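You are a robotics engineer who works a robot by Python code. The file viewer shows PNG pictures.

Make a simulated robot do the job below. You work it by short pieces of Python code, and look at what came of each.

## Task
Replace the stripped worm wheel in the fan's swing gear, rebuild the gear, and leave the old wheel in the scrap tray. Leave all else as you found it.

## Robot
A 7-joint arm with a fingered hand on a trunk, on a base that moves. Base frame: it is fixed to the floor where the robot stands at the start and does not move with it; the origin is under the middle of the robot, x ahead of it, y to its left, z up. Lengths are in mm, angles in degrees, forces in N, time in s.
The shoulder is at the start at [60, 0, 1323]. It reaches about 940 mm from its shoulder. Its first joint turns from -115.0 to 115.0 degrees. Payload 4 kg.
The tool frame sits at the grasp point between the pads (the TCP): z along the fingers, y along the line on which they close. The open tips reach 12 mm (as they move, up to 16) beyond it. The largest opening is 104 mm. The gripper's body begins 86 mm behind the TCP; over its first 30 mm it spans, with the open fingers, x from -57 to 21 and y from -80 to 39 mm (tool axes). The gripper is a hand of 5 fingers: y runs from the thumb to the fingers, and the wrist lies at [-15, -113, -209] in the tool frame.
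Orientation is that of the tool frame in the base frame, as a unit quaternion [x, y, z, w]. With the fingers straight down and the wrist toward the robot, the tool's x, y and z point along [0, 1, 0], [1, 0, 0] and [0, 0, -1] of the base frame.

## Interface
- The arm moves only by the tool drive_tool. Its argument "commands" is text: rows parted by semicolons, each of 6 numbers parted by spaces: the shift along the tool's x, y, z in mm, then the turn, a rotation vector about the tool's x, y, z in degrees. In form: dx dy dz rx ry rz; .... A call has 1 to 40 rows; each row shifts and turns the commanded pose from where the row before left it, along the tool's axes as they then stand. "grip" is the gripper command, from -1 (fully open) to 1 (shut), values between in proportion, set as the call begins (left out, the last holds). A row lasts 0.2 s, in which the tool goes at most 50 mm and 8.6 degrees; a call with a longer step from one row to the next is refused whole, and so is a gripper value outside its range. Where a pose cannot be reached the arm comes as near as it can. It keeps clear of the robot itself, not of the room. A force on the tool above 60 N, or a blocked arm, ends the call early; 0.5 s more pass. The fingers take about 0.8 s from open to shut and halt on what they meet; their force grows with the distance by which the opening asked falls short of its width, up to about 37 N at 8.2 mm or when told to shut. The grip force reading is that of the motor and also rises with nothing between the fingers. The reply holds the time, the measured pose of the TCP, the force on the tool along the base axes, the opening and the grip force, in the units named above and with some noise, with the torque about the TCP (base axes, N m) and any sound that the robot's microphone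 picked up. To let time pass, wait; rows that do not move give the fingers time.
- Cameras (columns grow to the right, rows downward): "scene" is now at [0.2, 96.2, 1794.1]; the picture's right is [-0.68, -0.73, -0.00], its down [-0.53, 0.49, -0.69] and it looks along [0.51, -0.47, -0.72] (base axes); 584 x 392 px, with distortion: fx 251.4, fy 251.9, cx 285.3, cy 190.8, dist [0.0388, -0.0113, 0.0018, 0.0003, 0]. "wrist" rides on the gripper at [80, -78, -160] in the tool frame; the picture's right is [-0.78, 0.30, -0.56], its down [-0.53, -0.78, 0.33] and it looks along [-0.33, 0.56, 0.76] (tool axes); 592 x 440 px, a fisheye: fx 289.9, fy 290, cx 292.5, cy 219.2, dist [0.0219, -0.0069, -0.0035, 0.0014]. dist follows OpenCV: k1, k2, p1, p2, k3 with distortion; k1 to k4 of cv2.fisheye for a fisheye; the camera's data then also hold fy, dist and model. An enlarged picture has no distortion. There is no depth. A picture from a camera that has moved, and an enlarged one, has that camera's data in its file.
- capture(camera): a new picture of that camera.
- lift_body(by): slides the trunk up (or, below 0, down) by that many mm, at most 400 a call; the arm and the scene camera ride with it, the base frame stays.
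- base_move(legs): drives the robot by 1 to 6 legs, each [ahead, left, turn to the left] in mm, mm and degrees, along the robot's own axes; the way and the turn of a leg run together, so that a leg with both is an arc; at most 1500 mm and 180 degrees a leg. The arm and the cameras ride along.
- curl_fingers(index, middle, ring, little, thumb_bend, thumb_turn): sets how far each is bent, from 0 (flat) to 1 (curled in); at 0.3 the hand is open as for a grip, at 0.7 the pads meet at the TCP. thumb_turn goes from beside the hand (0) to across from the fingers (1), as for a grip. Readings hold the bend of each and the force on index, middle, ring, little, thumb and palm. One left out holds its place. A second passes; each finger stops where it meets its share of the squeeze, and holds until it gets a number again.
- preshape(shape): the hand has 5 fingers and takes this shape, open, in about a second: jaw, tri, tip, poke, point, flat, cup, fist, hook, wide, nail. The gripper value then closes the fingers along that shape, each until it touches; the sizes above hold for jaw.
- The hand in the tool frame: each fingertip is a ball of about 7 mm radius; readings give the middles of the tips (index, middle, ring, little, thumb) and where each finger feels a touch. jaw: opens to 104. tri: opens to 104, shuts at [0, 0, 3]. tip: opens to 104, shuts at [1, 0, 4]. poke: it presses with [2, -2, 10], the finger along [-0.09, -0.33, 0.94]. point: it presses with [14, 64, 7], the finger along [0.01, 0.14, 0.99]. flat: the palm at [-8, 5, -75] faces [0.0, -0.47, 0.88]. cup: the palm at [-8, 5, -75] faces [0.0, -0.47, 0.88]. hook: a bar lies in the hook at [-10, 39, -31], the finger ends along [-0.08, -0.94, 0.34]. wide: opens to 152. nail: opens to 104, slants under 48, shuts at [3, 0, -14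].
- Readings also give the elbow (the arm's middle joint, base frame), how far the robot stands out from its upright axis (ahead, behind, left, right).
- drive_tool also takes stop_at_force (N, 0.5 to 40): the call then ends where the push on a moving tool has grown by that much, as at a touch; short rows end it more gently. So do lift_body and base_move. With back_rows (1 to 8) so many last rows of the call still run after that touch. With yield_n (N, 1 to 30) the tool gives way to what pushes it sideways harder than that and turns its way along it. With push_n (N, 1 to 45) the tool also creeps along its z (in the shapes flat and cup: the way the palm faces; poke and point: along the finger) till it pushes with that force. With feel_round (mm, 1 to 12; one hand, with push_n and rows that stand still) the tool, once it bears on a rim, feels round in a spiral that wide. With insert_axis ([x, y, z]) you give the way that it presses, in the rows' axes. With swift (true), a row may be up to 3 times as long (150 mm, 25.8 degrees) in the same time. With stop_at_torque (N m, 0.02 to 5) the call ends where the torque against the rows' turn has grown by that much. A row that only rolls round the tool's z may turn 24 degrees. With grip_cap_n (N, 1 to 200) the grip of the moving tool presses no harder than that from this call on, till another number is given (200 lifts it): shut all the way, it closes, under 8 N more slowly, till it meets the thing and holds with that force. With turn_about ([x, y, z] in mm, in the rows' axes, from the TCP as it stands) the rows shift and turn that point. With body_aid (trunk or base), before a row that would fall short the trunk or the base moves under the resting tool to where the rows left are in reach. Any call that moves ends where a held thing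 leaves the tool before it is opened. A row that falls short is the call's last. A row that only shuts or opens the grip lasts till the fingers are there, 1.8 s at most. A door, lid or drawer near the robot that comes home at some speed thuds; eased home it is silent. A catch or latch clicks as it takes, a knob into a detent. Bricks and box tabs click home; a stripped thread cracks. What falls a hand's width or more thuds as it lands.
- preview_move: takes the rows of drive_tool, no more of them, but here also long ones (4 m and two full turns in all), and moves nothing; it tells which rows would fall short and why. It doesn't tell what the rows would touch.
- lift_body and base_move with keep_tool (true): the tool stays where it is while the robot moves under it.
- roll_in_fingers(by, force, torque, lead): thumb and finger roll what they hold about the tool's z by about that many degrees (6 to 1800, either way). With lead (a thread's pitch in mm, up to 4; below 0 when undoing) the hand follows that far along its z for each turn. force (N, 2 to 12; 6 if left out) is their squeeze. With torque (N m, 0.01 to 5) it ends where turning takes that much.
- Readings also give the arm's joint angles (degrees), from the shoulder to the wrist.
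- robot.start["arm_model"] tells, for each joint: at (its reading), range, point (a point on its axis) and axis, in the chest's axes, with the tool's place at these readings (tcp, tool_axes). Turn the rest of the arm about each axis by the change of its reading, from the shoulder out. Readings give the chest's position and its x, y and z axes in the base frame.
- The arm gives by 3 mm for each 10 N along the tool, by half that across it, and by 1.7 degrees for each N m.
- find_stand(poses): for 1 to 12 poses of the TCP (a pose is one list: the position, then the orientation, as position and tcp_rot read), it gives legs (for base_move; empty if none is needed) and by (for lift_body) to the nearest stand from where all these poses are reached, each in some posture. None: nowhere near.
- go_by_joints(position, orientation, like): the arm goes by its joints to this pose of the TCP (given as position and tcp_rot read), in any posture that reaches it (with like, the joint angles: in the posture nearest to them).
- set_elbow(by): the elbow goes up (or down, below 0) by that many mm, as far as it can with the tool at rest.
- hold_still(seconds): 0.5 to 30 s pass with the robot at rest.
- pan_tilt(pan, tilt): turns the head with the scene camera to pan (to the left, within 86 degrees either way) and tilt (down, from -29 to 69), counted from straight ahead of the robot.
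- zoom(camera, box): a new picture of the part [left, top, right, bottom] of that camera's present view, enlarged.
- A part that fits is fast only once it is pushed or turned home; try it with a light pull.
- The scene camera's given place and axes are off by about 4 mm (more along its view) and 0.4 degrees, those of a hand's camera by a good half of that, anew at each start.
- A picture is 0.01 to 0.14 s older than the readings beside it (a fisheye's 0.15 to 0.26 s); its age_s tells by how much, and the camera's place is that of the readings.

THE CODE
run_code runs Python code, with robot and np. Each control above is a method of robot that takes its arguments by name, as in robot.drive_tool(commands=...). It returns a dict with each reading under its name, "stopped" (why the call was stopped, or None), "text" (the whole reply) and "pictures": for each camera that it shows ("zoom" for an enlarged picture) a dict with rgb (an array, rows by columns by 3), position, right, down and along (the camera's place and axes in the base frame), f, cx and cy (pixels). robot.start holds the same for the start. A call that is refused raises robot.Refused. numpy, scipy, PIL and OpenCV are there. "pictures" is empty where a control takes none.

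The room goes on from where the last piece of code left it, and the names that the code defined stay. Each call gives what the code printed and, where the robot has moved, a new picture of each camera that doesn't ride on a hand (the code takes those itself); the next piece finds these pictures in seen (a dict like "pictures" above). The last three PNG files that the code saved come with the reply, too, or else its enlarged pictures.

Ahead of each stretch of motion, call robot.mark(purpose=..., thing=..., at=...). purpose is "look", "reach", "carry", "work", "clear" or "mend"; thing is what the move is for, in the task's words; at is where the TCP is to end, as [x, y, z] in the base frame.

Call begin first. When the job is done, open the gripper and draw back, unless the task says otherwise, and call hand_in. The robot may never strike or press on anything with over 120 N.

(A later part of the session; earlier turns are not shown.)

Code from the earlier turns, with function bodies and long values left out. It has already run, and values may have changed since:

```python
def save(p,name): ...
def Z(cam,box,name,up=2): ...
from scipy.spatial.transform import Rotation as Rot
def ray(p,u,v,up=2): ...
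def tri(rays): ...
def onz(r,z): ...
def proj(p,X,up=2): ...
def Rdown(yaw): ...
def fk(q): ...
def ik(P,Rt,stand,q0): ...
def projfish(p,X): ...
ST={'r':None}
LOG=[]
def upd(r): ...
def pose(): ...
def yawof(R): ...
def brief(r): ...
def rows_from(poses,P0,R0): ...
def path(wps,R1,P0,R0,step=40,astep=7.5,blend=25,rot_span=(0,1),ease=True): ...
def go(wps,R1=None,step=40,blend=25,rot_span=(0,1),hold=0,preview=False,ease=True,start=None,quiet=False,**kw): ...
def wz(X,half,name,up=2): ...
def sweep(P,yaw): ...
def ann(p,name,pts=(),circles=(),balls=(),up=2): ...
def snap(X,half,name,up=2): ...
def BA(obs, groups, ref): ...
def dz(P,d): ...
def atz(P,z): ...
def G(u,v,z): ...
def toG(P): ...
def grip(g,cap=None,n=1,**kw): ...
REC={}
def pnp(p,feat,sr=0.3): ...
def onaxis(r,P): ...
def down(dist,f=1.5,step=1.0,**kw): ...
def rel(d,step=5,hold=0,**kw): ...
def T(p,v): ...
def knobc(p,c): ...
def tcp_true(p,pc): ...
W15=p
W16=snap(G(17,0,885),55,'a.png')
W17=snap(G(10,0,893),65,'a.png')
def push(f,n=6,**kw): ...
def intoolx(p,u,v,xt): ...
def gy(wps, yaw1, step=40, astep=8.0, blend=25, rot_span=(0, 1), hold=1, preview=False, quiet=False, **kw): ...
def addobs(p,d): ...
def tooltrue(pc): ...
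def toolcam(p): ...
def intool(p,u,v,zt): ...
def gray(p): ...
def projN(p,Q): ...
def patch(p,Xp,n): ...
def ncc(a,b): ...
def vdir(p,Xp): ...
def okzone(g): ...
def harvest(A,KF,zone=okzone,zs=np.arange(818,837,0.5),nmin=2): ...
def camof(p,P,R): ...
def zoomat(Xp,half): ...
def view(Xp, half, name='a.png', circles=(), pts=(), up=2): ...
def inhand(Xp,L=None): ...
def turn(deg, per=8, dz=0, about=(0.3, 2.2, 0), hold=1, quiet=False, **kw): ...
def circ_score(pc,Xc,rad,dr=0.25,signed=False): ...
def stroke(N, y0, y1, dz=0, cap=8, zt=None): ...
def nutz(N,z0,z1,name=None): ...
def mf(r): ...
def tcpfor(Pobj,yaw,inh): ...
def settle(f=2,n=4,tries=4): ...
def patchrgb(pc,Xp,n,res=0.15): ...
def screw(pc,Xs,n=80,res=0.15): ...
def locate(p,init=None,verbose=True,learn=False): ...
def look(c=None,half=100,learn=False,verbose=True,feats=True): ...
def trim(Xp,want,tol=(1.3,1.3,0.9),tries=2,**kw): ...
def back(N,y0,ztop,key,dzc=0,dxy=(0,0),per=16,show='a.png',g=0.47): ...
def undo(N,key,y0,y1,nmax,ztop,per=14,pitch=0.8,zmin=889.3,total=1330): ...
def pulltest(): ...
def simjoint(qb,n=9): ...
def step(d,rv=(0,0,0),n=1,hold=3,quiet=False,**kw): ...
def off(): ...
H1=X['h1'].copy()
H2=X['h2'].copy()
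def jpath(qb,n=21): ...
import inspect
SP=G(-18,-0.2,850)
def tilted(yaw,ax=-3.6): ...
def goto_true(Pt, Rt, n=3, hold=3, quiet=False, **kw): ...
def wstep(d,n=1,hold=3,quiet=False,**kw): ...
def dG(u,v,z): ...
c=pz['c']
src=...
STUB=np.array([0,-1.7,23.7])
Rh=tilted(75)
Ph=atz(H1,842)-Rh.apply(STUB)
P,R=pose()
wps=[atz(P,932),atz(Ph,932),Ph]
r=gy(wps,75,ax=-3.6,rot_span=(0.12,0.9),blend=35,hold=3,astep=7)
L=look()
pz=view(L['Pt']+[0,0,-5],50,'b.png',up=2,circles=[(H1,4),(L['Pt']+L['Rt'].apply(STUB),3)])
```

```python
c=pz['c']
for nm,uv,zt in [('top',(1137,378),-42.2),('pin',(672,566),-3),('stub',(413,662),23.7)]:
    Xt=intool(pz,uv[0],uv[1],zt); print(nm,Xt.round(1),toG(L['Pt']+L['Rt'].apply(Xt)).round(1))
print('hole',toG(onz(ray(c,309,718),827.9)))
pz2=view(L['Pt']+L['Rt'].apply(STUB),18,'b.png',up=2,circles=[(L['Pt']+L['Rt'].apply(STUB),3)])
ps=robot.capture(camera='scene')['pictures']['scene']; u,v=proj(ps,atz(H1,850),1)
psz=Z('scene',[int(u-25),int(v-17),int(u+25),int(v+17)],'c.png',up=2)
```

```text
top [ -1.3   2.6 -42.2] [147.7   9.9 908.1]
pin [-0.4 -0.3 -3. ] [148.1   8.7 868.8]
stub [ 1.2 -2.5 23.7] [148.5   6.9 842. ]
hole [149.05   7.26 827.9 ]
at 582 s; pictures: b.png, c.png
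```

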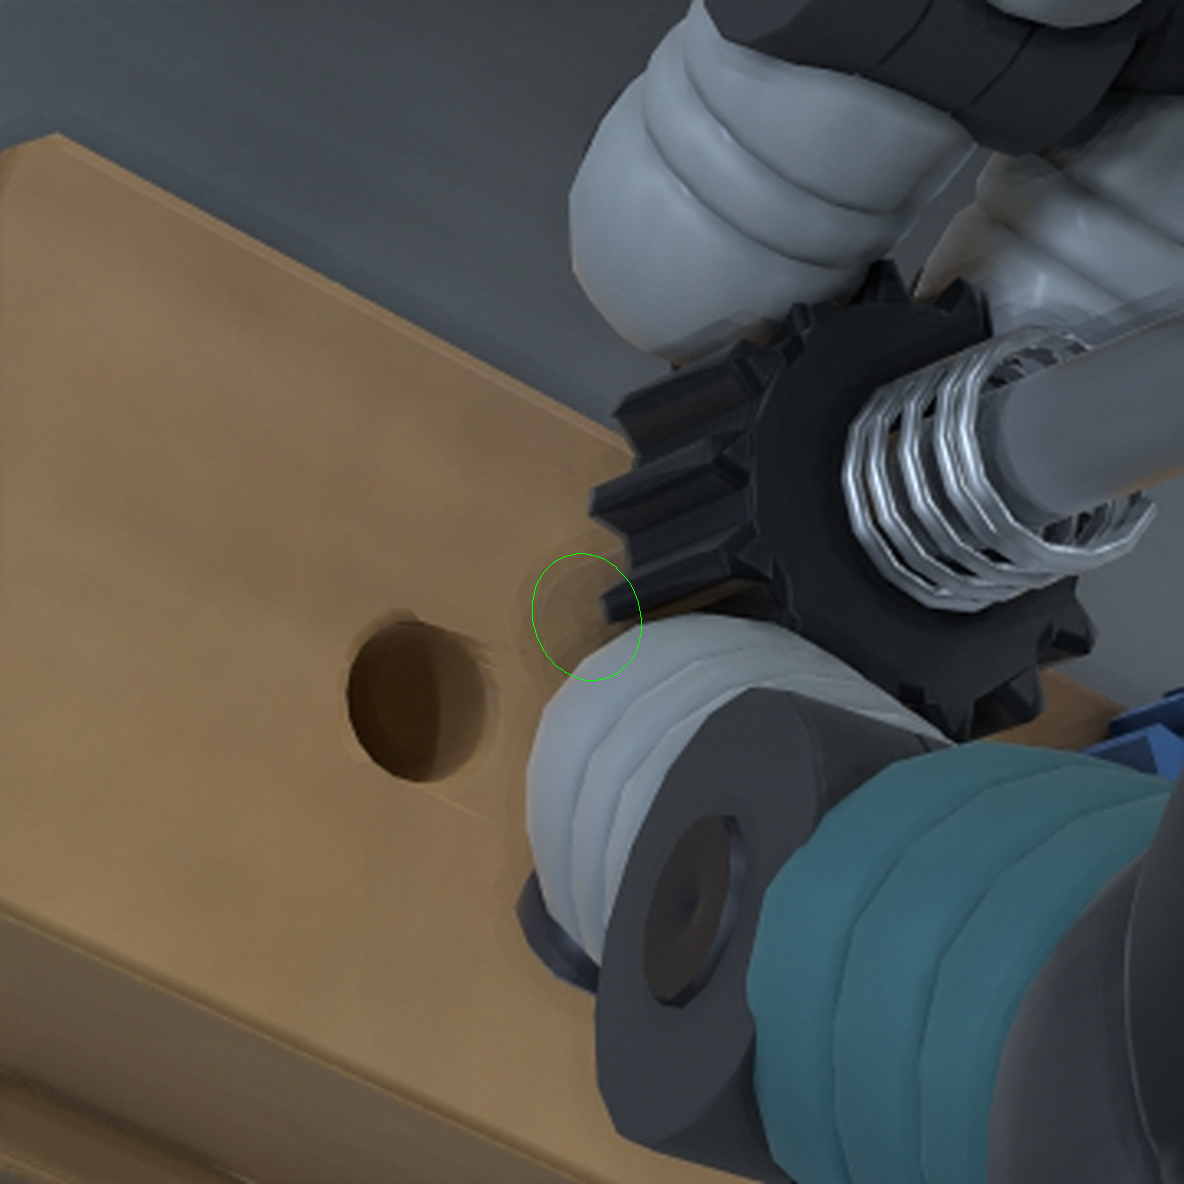

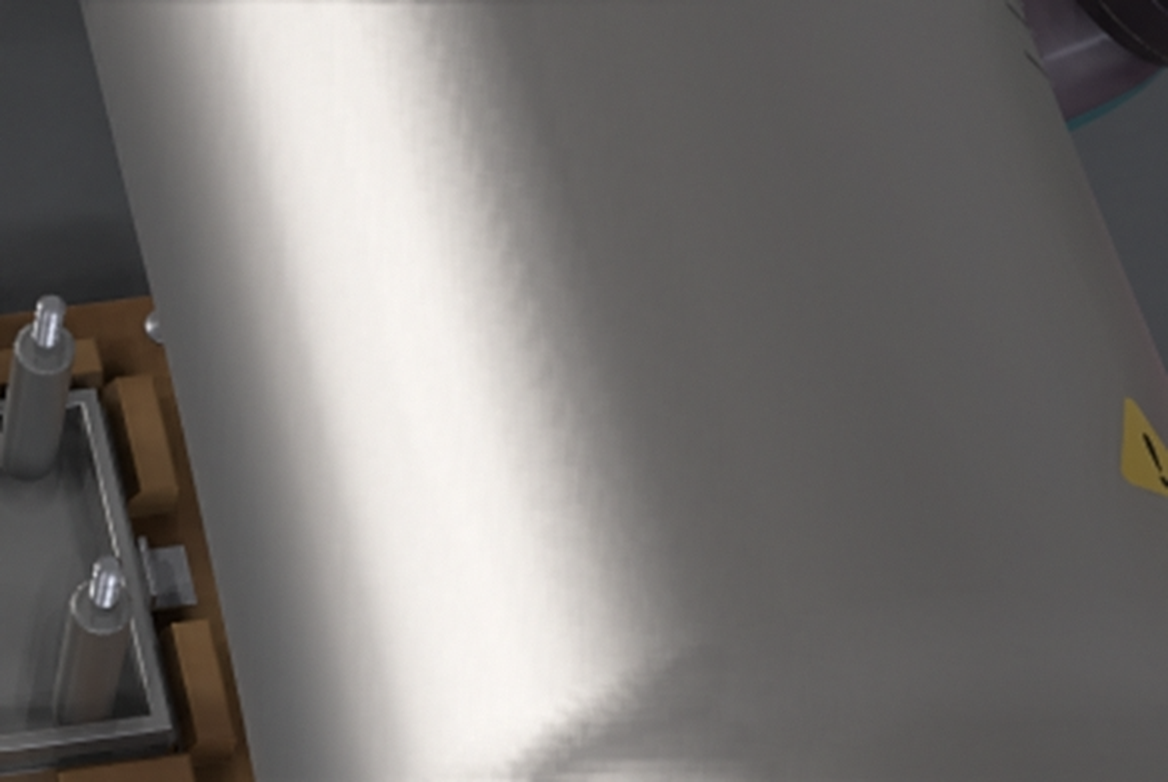

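```python
robot.mark(purpose='carry',thing='spindle with spring',at=list(atz(H1,842)))
P,R=pose()
ds=[dG(0.4,-0.15,-4)]*2+[dG(0,0,-3)]+[dG(0,0,-2.2)]*6
rows=['%.3f %.3f %.3f 0 0 0'%tuple(R.inv().apply(d)) for d in ds]+['0 0 0 0 0 0']*3
r=upd(robot.drive_tool(commands='; '.join(rows),stop_at_force=2)); brief(r)
L=look(); print(inhand(H1))
pz=view(L['Pt']+[0,0,-5],50,'b.png',up=2,circles=[(H1,4),(L['Pt']+L['Rt'].apply(STUB),3)])
```

```text
t 583.6 P [667.8, -381.4, 853.9] yaw 74.8 tilt(0.6,3.5) F [0.7, -0.9, 0.3] T [-0.01, -0.02, -0.01] w 13.1 gf 7.8 ff [3.3, 5.0, 0.0, 0.0, 7.5, 0.0] stop stopped in row 6: the force on the tool changed by as much as was asked; the commanded pose now lies on the row's line, as far along as the tool got
    {'touch': [[5.7, 5.3, 4.4], [-6.9, 9.0, 2.8], None, None, [-0.2, -9.1, 2.4]], "joints allow a turn about the tool's z of": [310.0, -190.0], 'stopped in row 6': "the force on the tool changed by as much as was asked; the commanded pose now lies on the row's line, as far along as the tool got"}
look scr 2 res 0.01 G [147.08   7.72 853.52] true-read [ 2.29  2.42 -0.38] rot [-0.08  0.   -0.1 ]
[-0.37 -3.69 25.45]
at 584 s; pictures: scene, b.png
```

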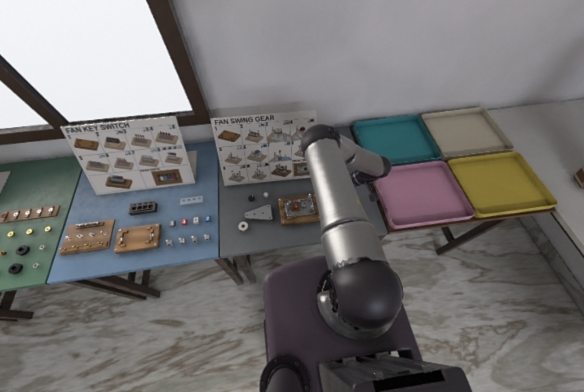

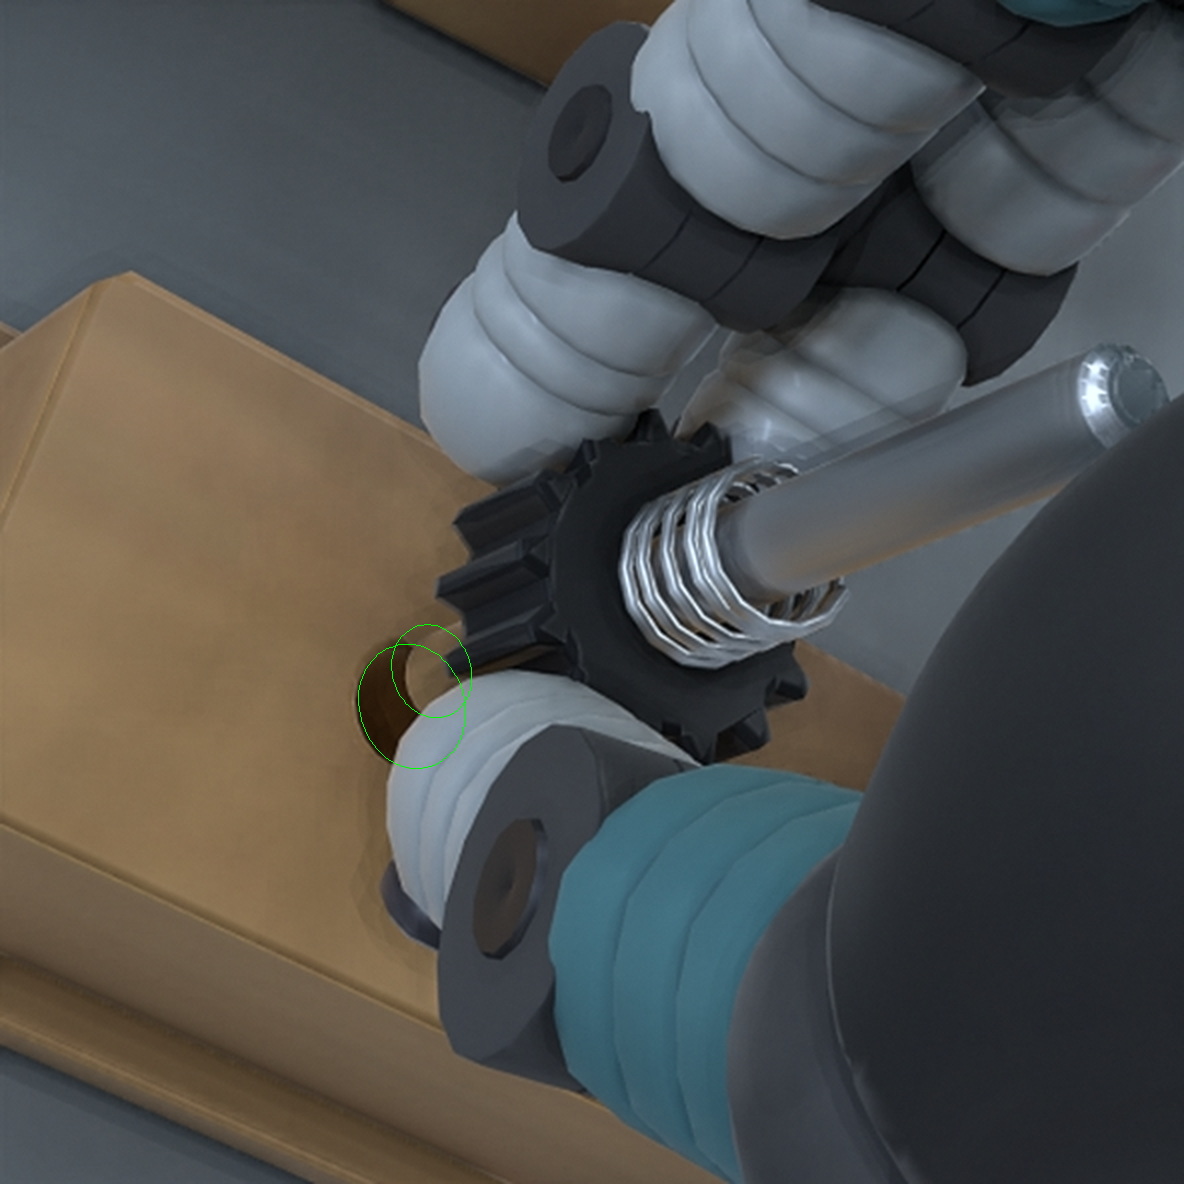

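```python
c=pz['c']
for z in (828,829,830,831,832): print(z,toG(onz(ray(c,445,679),z)).round(1))
for nm,uv,zt in [('top',(1128,392),-42.2),('pin',(672,579),-3)]:
    Xt=intool(pz,uv[0],uv[1],zt); print(nm,Xt.round(1),toG(L['Pt']+L['Rt'].apply(Xt)).round(1))
print('hole',toG(onz(ray(c,408,702),827.9)))
pz2=view(L['Pt']+L['Rt'].apply(STUB),18,'b.png',up=2,circles=[(G(147.9,8.1,830.5),3),(G(149.05,7.3,827.9),4)])
```

```text
828 [146.7   9.5 828. ]
829 [147.2   9.  829. ]
830 [147.6   8.5 830. ]
831 [148.   8. 831.]
832 [148.4   7.5 832. ]
top [ -0.8   2.2 -42.2] [147.6   8.7 895.8]
pin [-0.4 -0.4 -3. ] [147.7   8.1 856.5]
hole [149.13   7.29 827.9 ]
at 584 s; pictures: b.png
```

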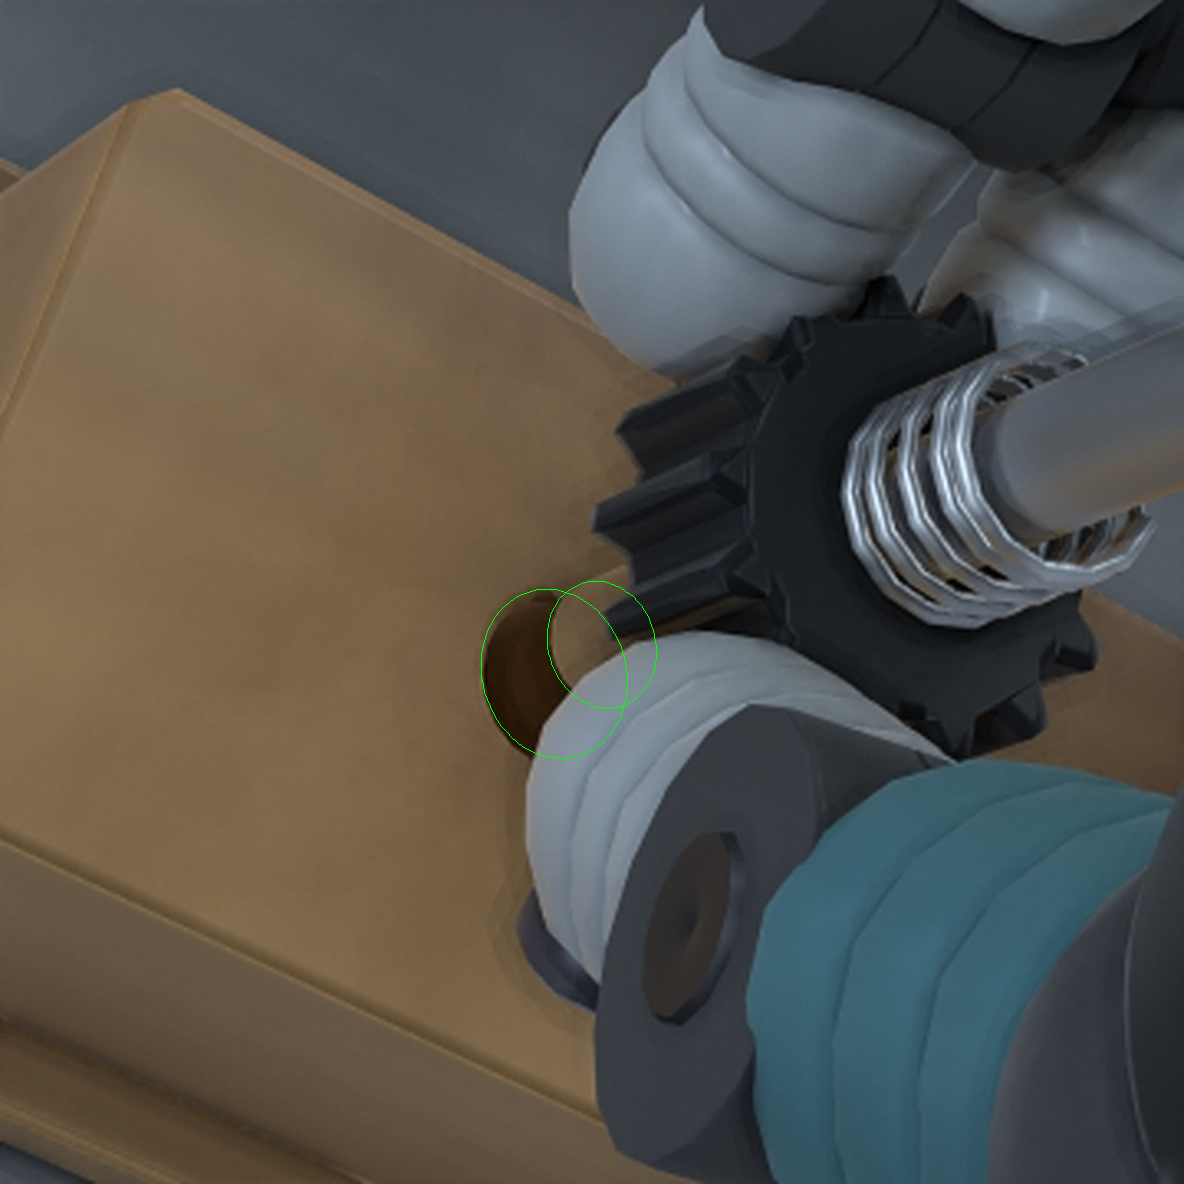

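```python
P,R=pose()
ds=[dG(1.3,-0.5,-0.5)]+[dG(0,0,-1.9)]*6
rows=['%.3f %.3f %.3f 0 0 0'%tuple(R.inv().apply(d)) for d in ds]+['0 0 0 0 0 0']*3
r=upd(robot.drive_tool(commands='; '.join(rows),stop_at_force=3)); brief(r)
L=look(); print(inhand(H1))
pz=view(L['Pt']+[0,0,-5],50,'b.png',up=2,circles=[(H1,4)])
```

```text
t 585.8 P [667.4, -381.9, 842.2] yaw 74.8 tilt(0.6,3.5) F [-0.4, -1.0, 0.4] T [-0.02, 0.0, 0.01] w 13.1 gf 8.3 ff [3.3, 4.9, 0.1, 0.0, 7.4, 0.0] stop None
    {'mean force': [-0.2, -0.21, -0.22], 'touch': [[5.7, 5.8, 3.5], [-7.3, 9.5, 2.8], None, None, [-0.1, -9.2, 3.0]], "joints allow a turn about the tool's z of": [310.0, -190.0]}
look scr 2 res 0.01 G [148.07   7.18 841.51] true-read [ 2.01  2.02 -0.69] rot [-0.09  0.   -0.11]
[-0.72 -1.92 13.53]
at 586 s; pictures: scene, b.png
```

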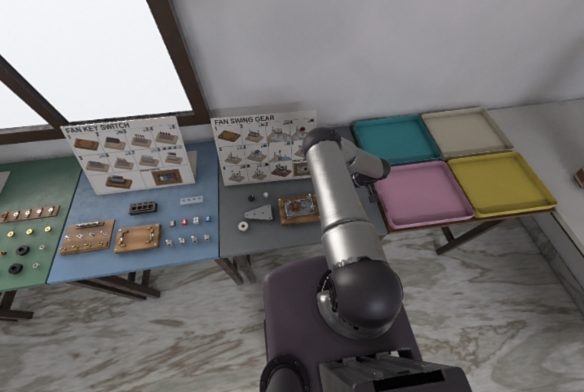

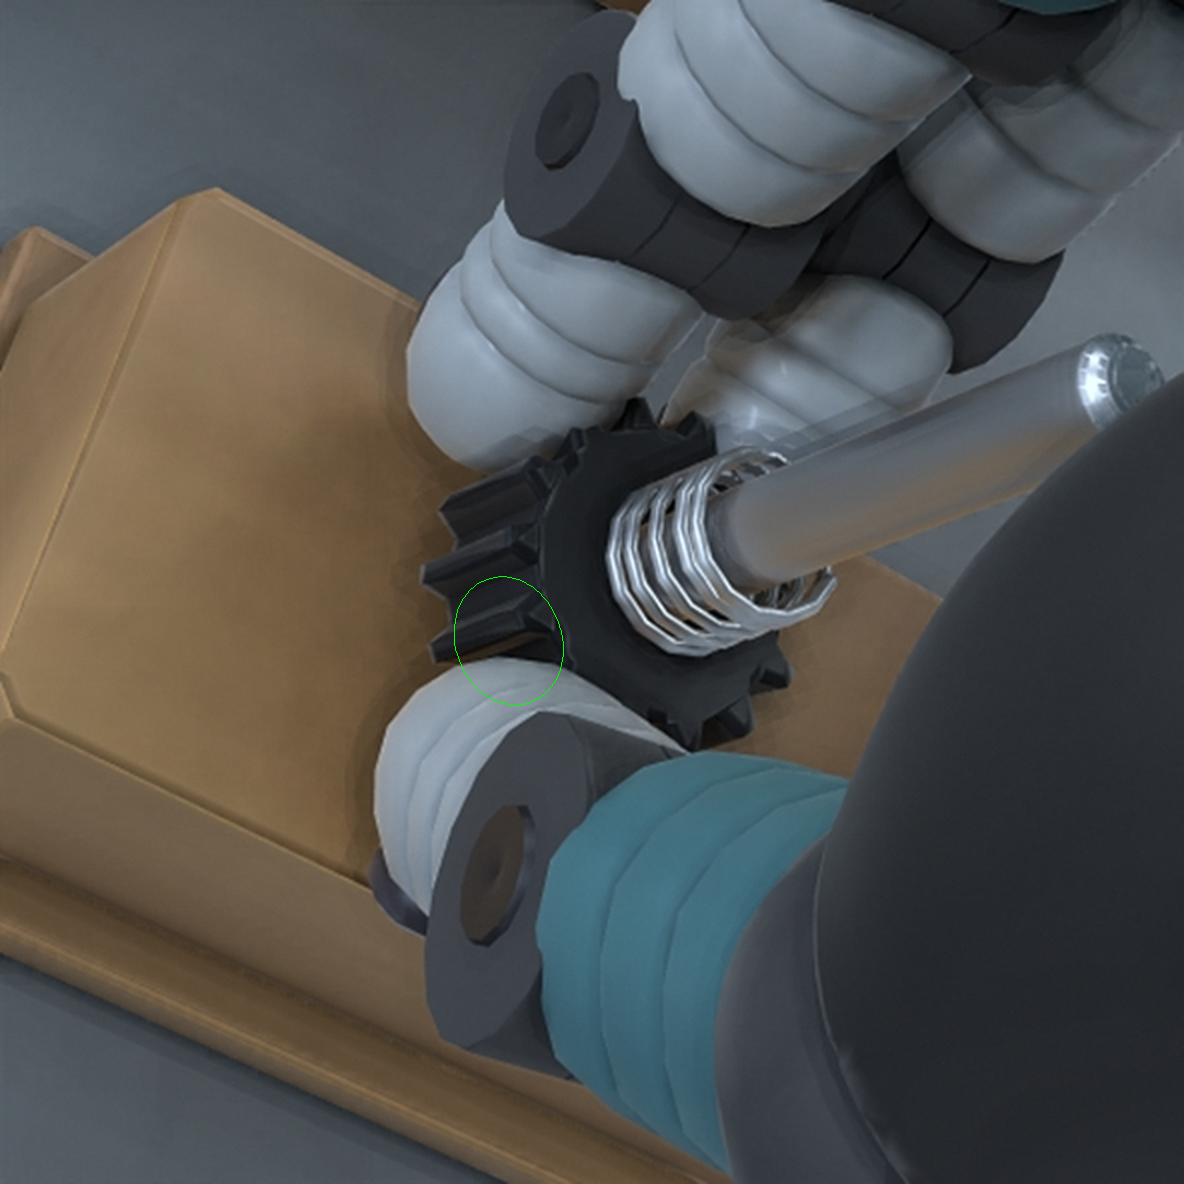

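```python
r=push(2,n=4)
L=look(); print(inhand(H1)); REC['sp_park']=(np.array(r['position']),L['Pt'].copy(),L['Rt'])
pz=view(L['Pt']+[0,0,-5],50,'a.png',up=2,circles=[(H1,4)])
```

```text
t 586.9 P [666.9, -381.9, 840.3] yaw 74.8 tilt(0.6,3.5) F [1.1, -1.5, 0.6] T [-0.01, -0.01, 0.01] w 13.0 gf 8.4 ff [3.5, 4.8, 0.0, 0.0, 7.9, 0.1] stop None
    {'mean force': [-0.23, -0.41, 0.26], 'touch': [[5.5, 5.8, 3.8], [-7.6, 8.8, 2.6], None, None, [-0.1, -10.0, 2.9]], "joints allow a turn about the tool's z of": [310.0, -190.0]}
look scr 2 res 0.01 G [147.82   6.91 839.72] true-read [ 2.28  2.31 -0.58] rot [-0.1   0.01 -0.09]
[-1.01 -2.02 11.73]
at 587 s; pictures: scene, a.png
```

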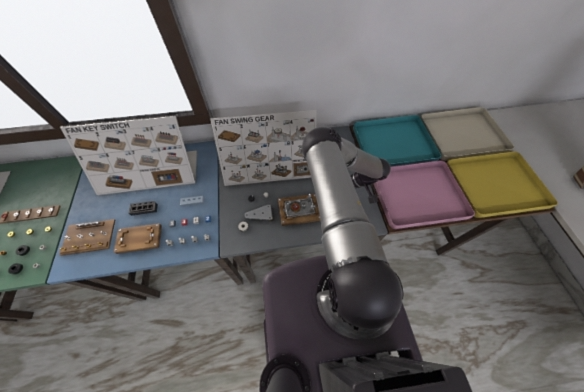

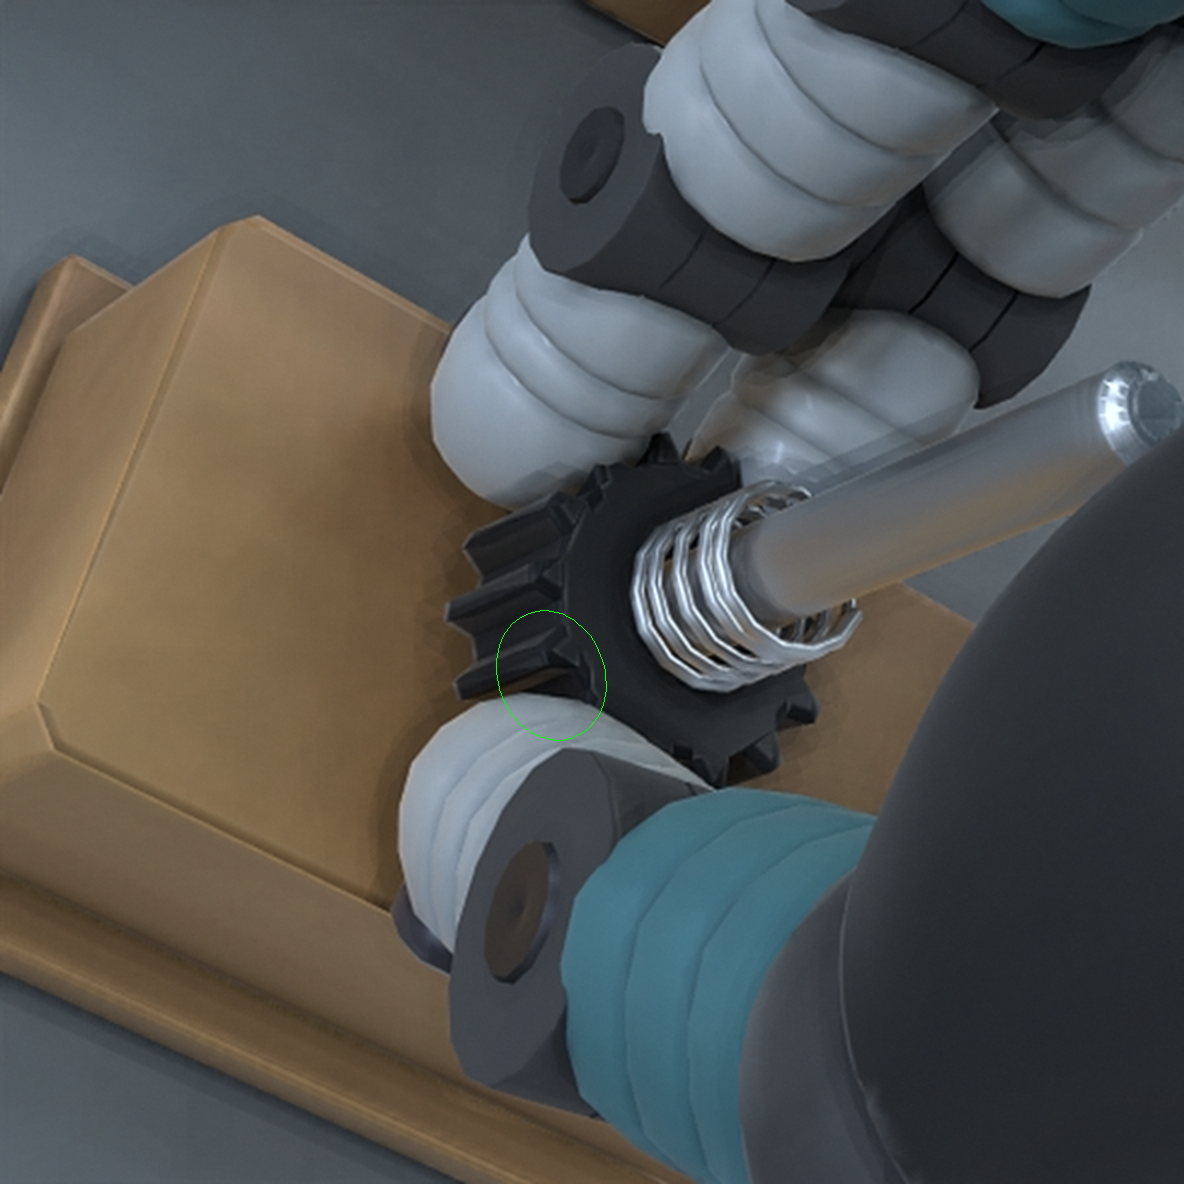

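```python
r=push(2,n=6)
L=look(); print(inhand(H1)); REC['sp_park']=(np.array(r['position']),L['Pt'].copy(),L['Rt'])
pz=view(L['Pt']+[0,0,-5],50,'a.png',up=1,circles=[(H1,4)])
```

```text
t 588.3 P [666.8, -381.7, 840.2] yaw 74.8 tilt(0.6,3.5) F [0.7, -0.8, 1.8] T [-0.05, 0.02, -0.01] w 12.9 gf 8.2 ff [3.4, 4.8, 0.1, 0.0, 8.8, 0.1] stop None
    {'mean force': [0.06, -0.46, 1.49], 'touch': [[4.7, 6.1, 3.9], [-7.2, 9.2, 2.7], None, None, [0.5, -10.6, 3.8]], "joints allow a turn about the tool's z of": [310.0, -190.0]}
look scr 2 res 0.01 G [147.64   6.91 839.34] true-read [ 2.41  2.29 -0.86] rot [-0.11  0.01 -0.08]
[-1.03 -2.19 11.34]
at 588 s; pictures: scene, a.png
```

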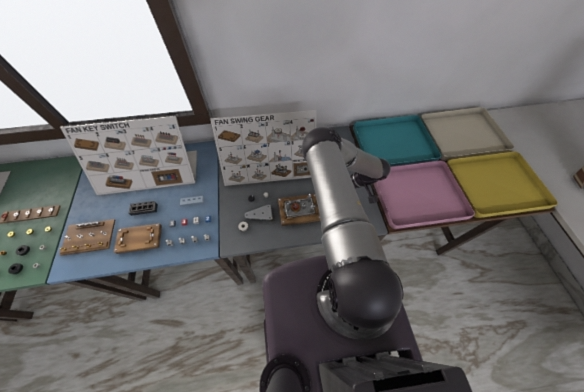

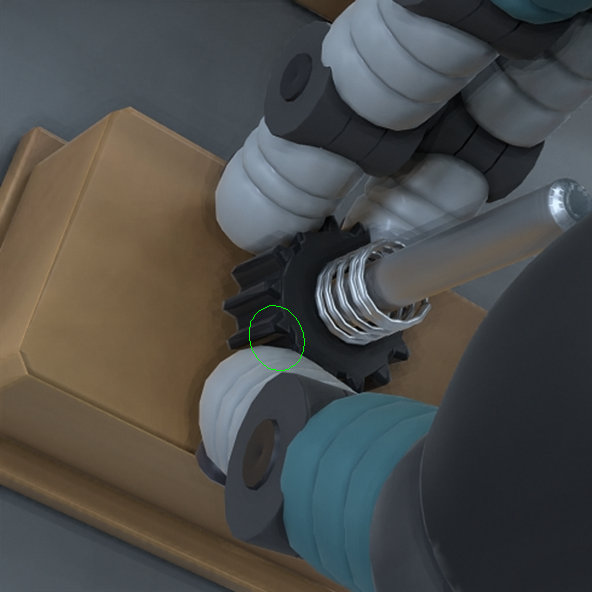

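```python
robot.mark(purpose='clear',thing='spindle with spring',at=list(np.array(ST['r']['position'])+[0,0,1]))
r=upd(robot.drive_tool(commands='0 0 -1 0 0 0; 0 0 0 0 0 0; 0 0 0 0 0 0',grip=0.3)); brief(r)
L=look(); Wsp1=view(L['Pt']+[0,0,-5],50,'a.png',up=2,circles=[(atz(H1,839.5),10.3),(atz(H1,878.6),3)])
for r in LOG:
    if r.get('shape')=='nail': print(r['t'],r['position'],r['width'],r['finger forces'][0],r['finger forces'][4],r.get('touch'),r.get('mean force'),np.array(r['fingertips'])[[0,4]].tolist())
```

```text
t 589.6 P [669.2, -380.1, 840.1] yaw 74.8 tilt(0.6,3.5) F [-0.5, -0.3, -0.4] T [0.0, 0.03, 0.01] w 36.8 gf 0.1 ff [0.0, 0.0, 0.0, 0.0, 0.0, 0.0] stop None
    {'mean force': [0.15, -0.1, 0.09], "joints allow a turn about the tool's z of": [310.0, -190.0]}
look scr 2 res 0.0 G [147.39   7.82 839.63] true-read [ 0.94  0.8  -0.47] rot [-0.04  0.   -0.07]
51.8 [682.0, -249.3, 909.3] 94.6 0.0 0.0 None None [[-0.3, 51.6, 4.1], [0.9, -56.7, 1.9]]
54.1 [682.0, -249.3, 909.3] 39.9 0.0 0.0 None [-0.07, 0.14, -0.13] [[1.0, 26.4, -13.9], [1.8, -27.6, -14.6]]
55.8 [682.4, -252.0, 879.1] 38.7 0.0 0.0 None None [[1.0, 26.4, -13.9], [2.6, -27.7, -15.0]]
58.5 [681.7, -253.2, 872.4] 40.1 0.0 0.0 [None, [-5.4, 5.2, -23.7], None, None, None] None [[1.0, 26.4, -13.9], [2.6, -27.7, -15.0]]
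60.7 [685.1, -252.9, 871.4] 40.2 0.1 0.0 [None, [-5.5, 5.1, -23.3], None, None, None] [0.04, -2.56, 10.4] [[1.0, 26.4, -13.9], [2.6, -27.7, -15.0]]
67.2 [683.2, -251.9, 870.7] 13.1 0.0 0.0 None [-0.74, -1.45, 3.46] [[2.3, 13.4, -12.6], [3.0, -16.2, -14.7]]
68.8 [682.9, -253.2, 881.2] 11.0 13.9 14.6 [[3.1, 11.8, -12.5], None, None, None, [2.1, -14.3, -14.2]] None [[2.6, 13.4, -12.9], [2.6, -15.5, -14.3]]
69.9 [684.7, -251.4, 892.3] 11.0 22.2 22.6 [[3.2, 11.9, -13.1], None, None, None, [2.2, -13.8, -15.0]] None [[2.6, 13.4, -12.9], [1.7, -16.4, -14.7]]
71.0 [682.7, -253.1, 899.9] 11.9 10.3 10.8 [[3.9, 12.5, -12.7], None, None, None, [4.1, -14.0, -15.1]] None [[3.3, 14.3, -11.8], [3.9, -15.7, -15.0]]
73.8 [797.2, -51.1, 802.4] 11.9 9.8 9.9 [[2.2, 12.8, -11.5], None, None, None, [2.6, -13.8, -15.5]] None [[2.5, 12.4, -12.8], [3.1, -16.8, -15.2]]
75.7 [798.8, -52.3, 797.7] 12.7 10.0 10.2 [[3.8, 11.8, -12.8], None, None, None, [3.2, -13.8, -14.0]] [0.09, -0.1, -0.03] [[3.5, 13.3, -12.3], [3.2, -15.8, -13.8]]
77.3 [797.1, -51.8, 792.2] 13.4 12.6 12.5 [[4.8, 13.0, -12.9], None, None, None, [2.3, -14.3, -13.8]] [-0.11, 0.0, 0.8] [[2.5, 12.4, -13.4], [1.7, -16.3, -14.8]]
80.0 [798.4, -50.5, 869.6] 39.0 0.1 0.0 None None [[1.3, 27.4, -13.7], [0.9, -26.2, -14.9]]
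at 590 s; pictures: scene, a.png
```

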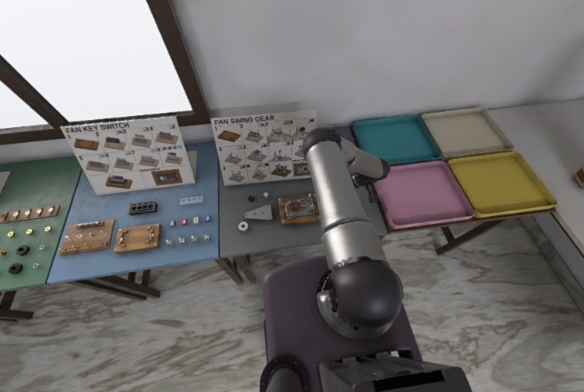

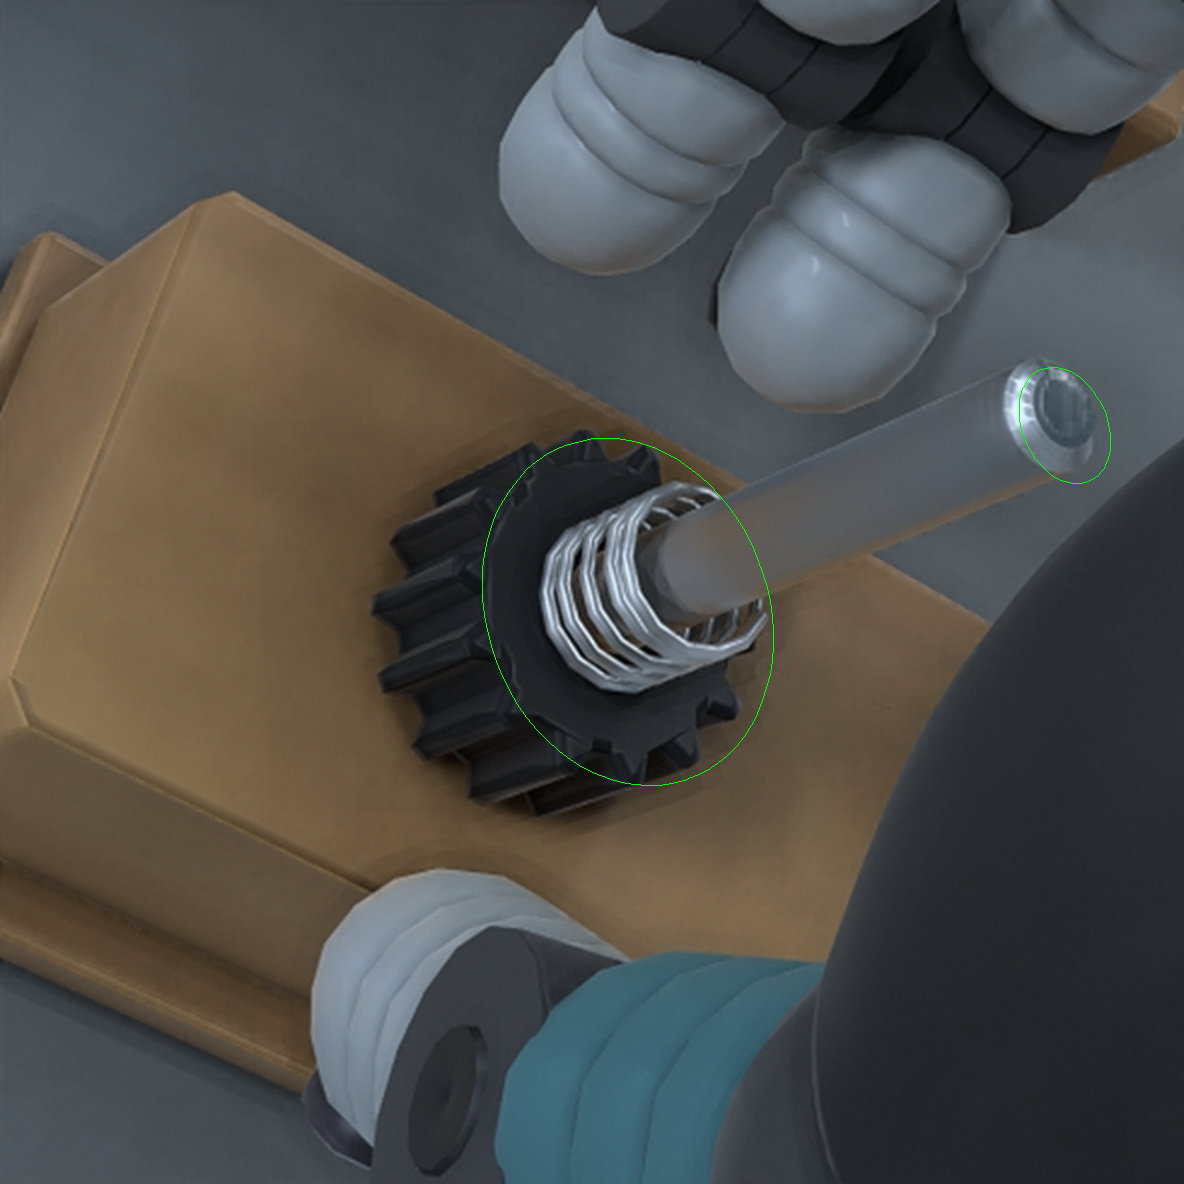

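```python
for k in ['W0','W1','Wf','W3','W4','W4b','W5','W5w','W6','W7','W8','W9','Wk','W10','W11','W12','Wcr']:
    p=globals()[k]
    try: print(k,p['rgb'].shape,p.get('P'),np.array(p['ft'])[[0,4]].tolist() if 'ft' in p else None)
    except Exception as e: print(k,type(p),e)
```

```text
W0 (592, 592, 3) None None
W1 (592, 592, 3) None None
Wf (440, 592, 3) None None
W3 (592, 592, 3) None None
W4 (592, 592, 3) None None
W4b (592, 592, 3) None None
W5 (592, 592, 3) [ 683.2 -216.6  979.7] None
W5w (592, 592, 3) None None
W6 (592, 592, 3) [ 686.1 -213.   927.8] [[0.6, 29.5, 3.7], [-0.1, -30.9, 3.5]]
W7 (592, 592, 3) [ 687.7 -214.5  913.9] [[-0.3, 13.0, 4.2], [-0.5, -13.5, 3.3]]
W8 (592, 592, 3) [ 690.  -214.9  939.9] [[0.9, 12.8, 3.8], [-0.5, -13.5, 3.3]]
W9 (592, 592, 3) [ 791.7 -111.8  820.9] [[0.2, 12.3, 3.9], [0.7, -15.3, 2.5]]
Wk (592, 592, 3) [ 792.5 -111.8  820. ] [[0.3, 27.3, 4.1], [0.8, -29.4, 2.7]]
W10 (592, 592, 3) [ 681.  -249.2  905.3] [[0.3, 27.3, 4.1], [0.8, -29.4, 2.7]]
W11 (592, 592, 3) [ 680.9 -249.2  889. ] [[0.6, 14.5, 4.8], [0.7, -16.0, 2.8]]
W12 (592, 592, 3) [ 680.  -249.6  889.8] [[-0.3, 26.8, 4.1], [-0.2, -27.6, 3.1]]
Wcr (592, 592, 3) [798.4 -50.5 869.6] [[1.3, 27.4, -13.7], [0.9, -26.2, -14.9]]
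at 590 s; pictures: none, as the robot has not moved
```

```python
for k in ['W13','W14','W15','W16','W17','W18']:
    p=globals()[k]; print(k,p['rgb'].shape,p.get('P'),np.array(p['ft'])[[0,4]].tolist() if 'ft' in p else None)
def showtool(p,name,rb=7):
    q=toolcam(p); ft=np.array(p['ft']); ann(q,name,pts=[ft[0],ft[4]],balls=[(ft[0],rb),(ft[4],rb)],up=2)
showtool(W15,'a.png'); showtool(W16,'b.png'); showtool(W17,'c.png')
```

```text
W13 (592, 592, 3) [ 682.5 -250.5  889.8] [[0.1, 16.7, 3.7], [0.2, -20.4, 3.4]]
W14 (592, 592, 3) [ 682.1 -249.3  909.4] [[0.3, 10.0, 3.7], [0.2, -11.4, 3.0]]
W15 (592, 592, 3) [ 682.  -249.3  909.3] [[1.0, 26.4, -13.9], [1.8, -27.6, -14.6]]
W16 (592, 592, 3) [ 683.2 -251.9  870.7] [[2.3, 13.4, -12.6], [3.0, -16.2, -14.7]]
W17 (592, 592, 3) [ 682.7 -253.1  899.9] [[3.3, 14.3, -11.8], [3.9, -15.7, -15.0]]
W18 (592, 592, 3) [797.1 -51.8 792.2] [[2.5, 12.4, -13.4], [1.7, -16.3, -14.8]]
at 590 s; pictures: a.png, b.png, c.png
```

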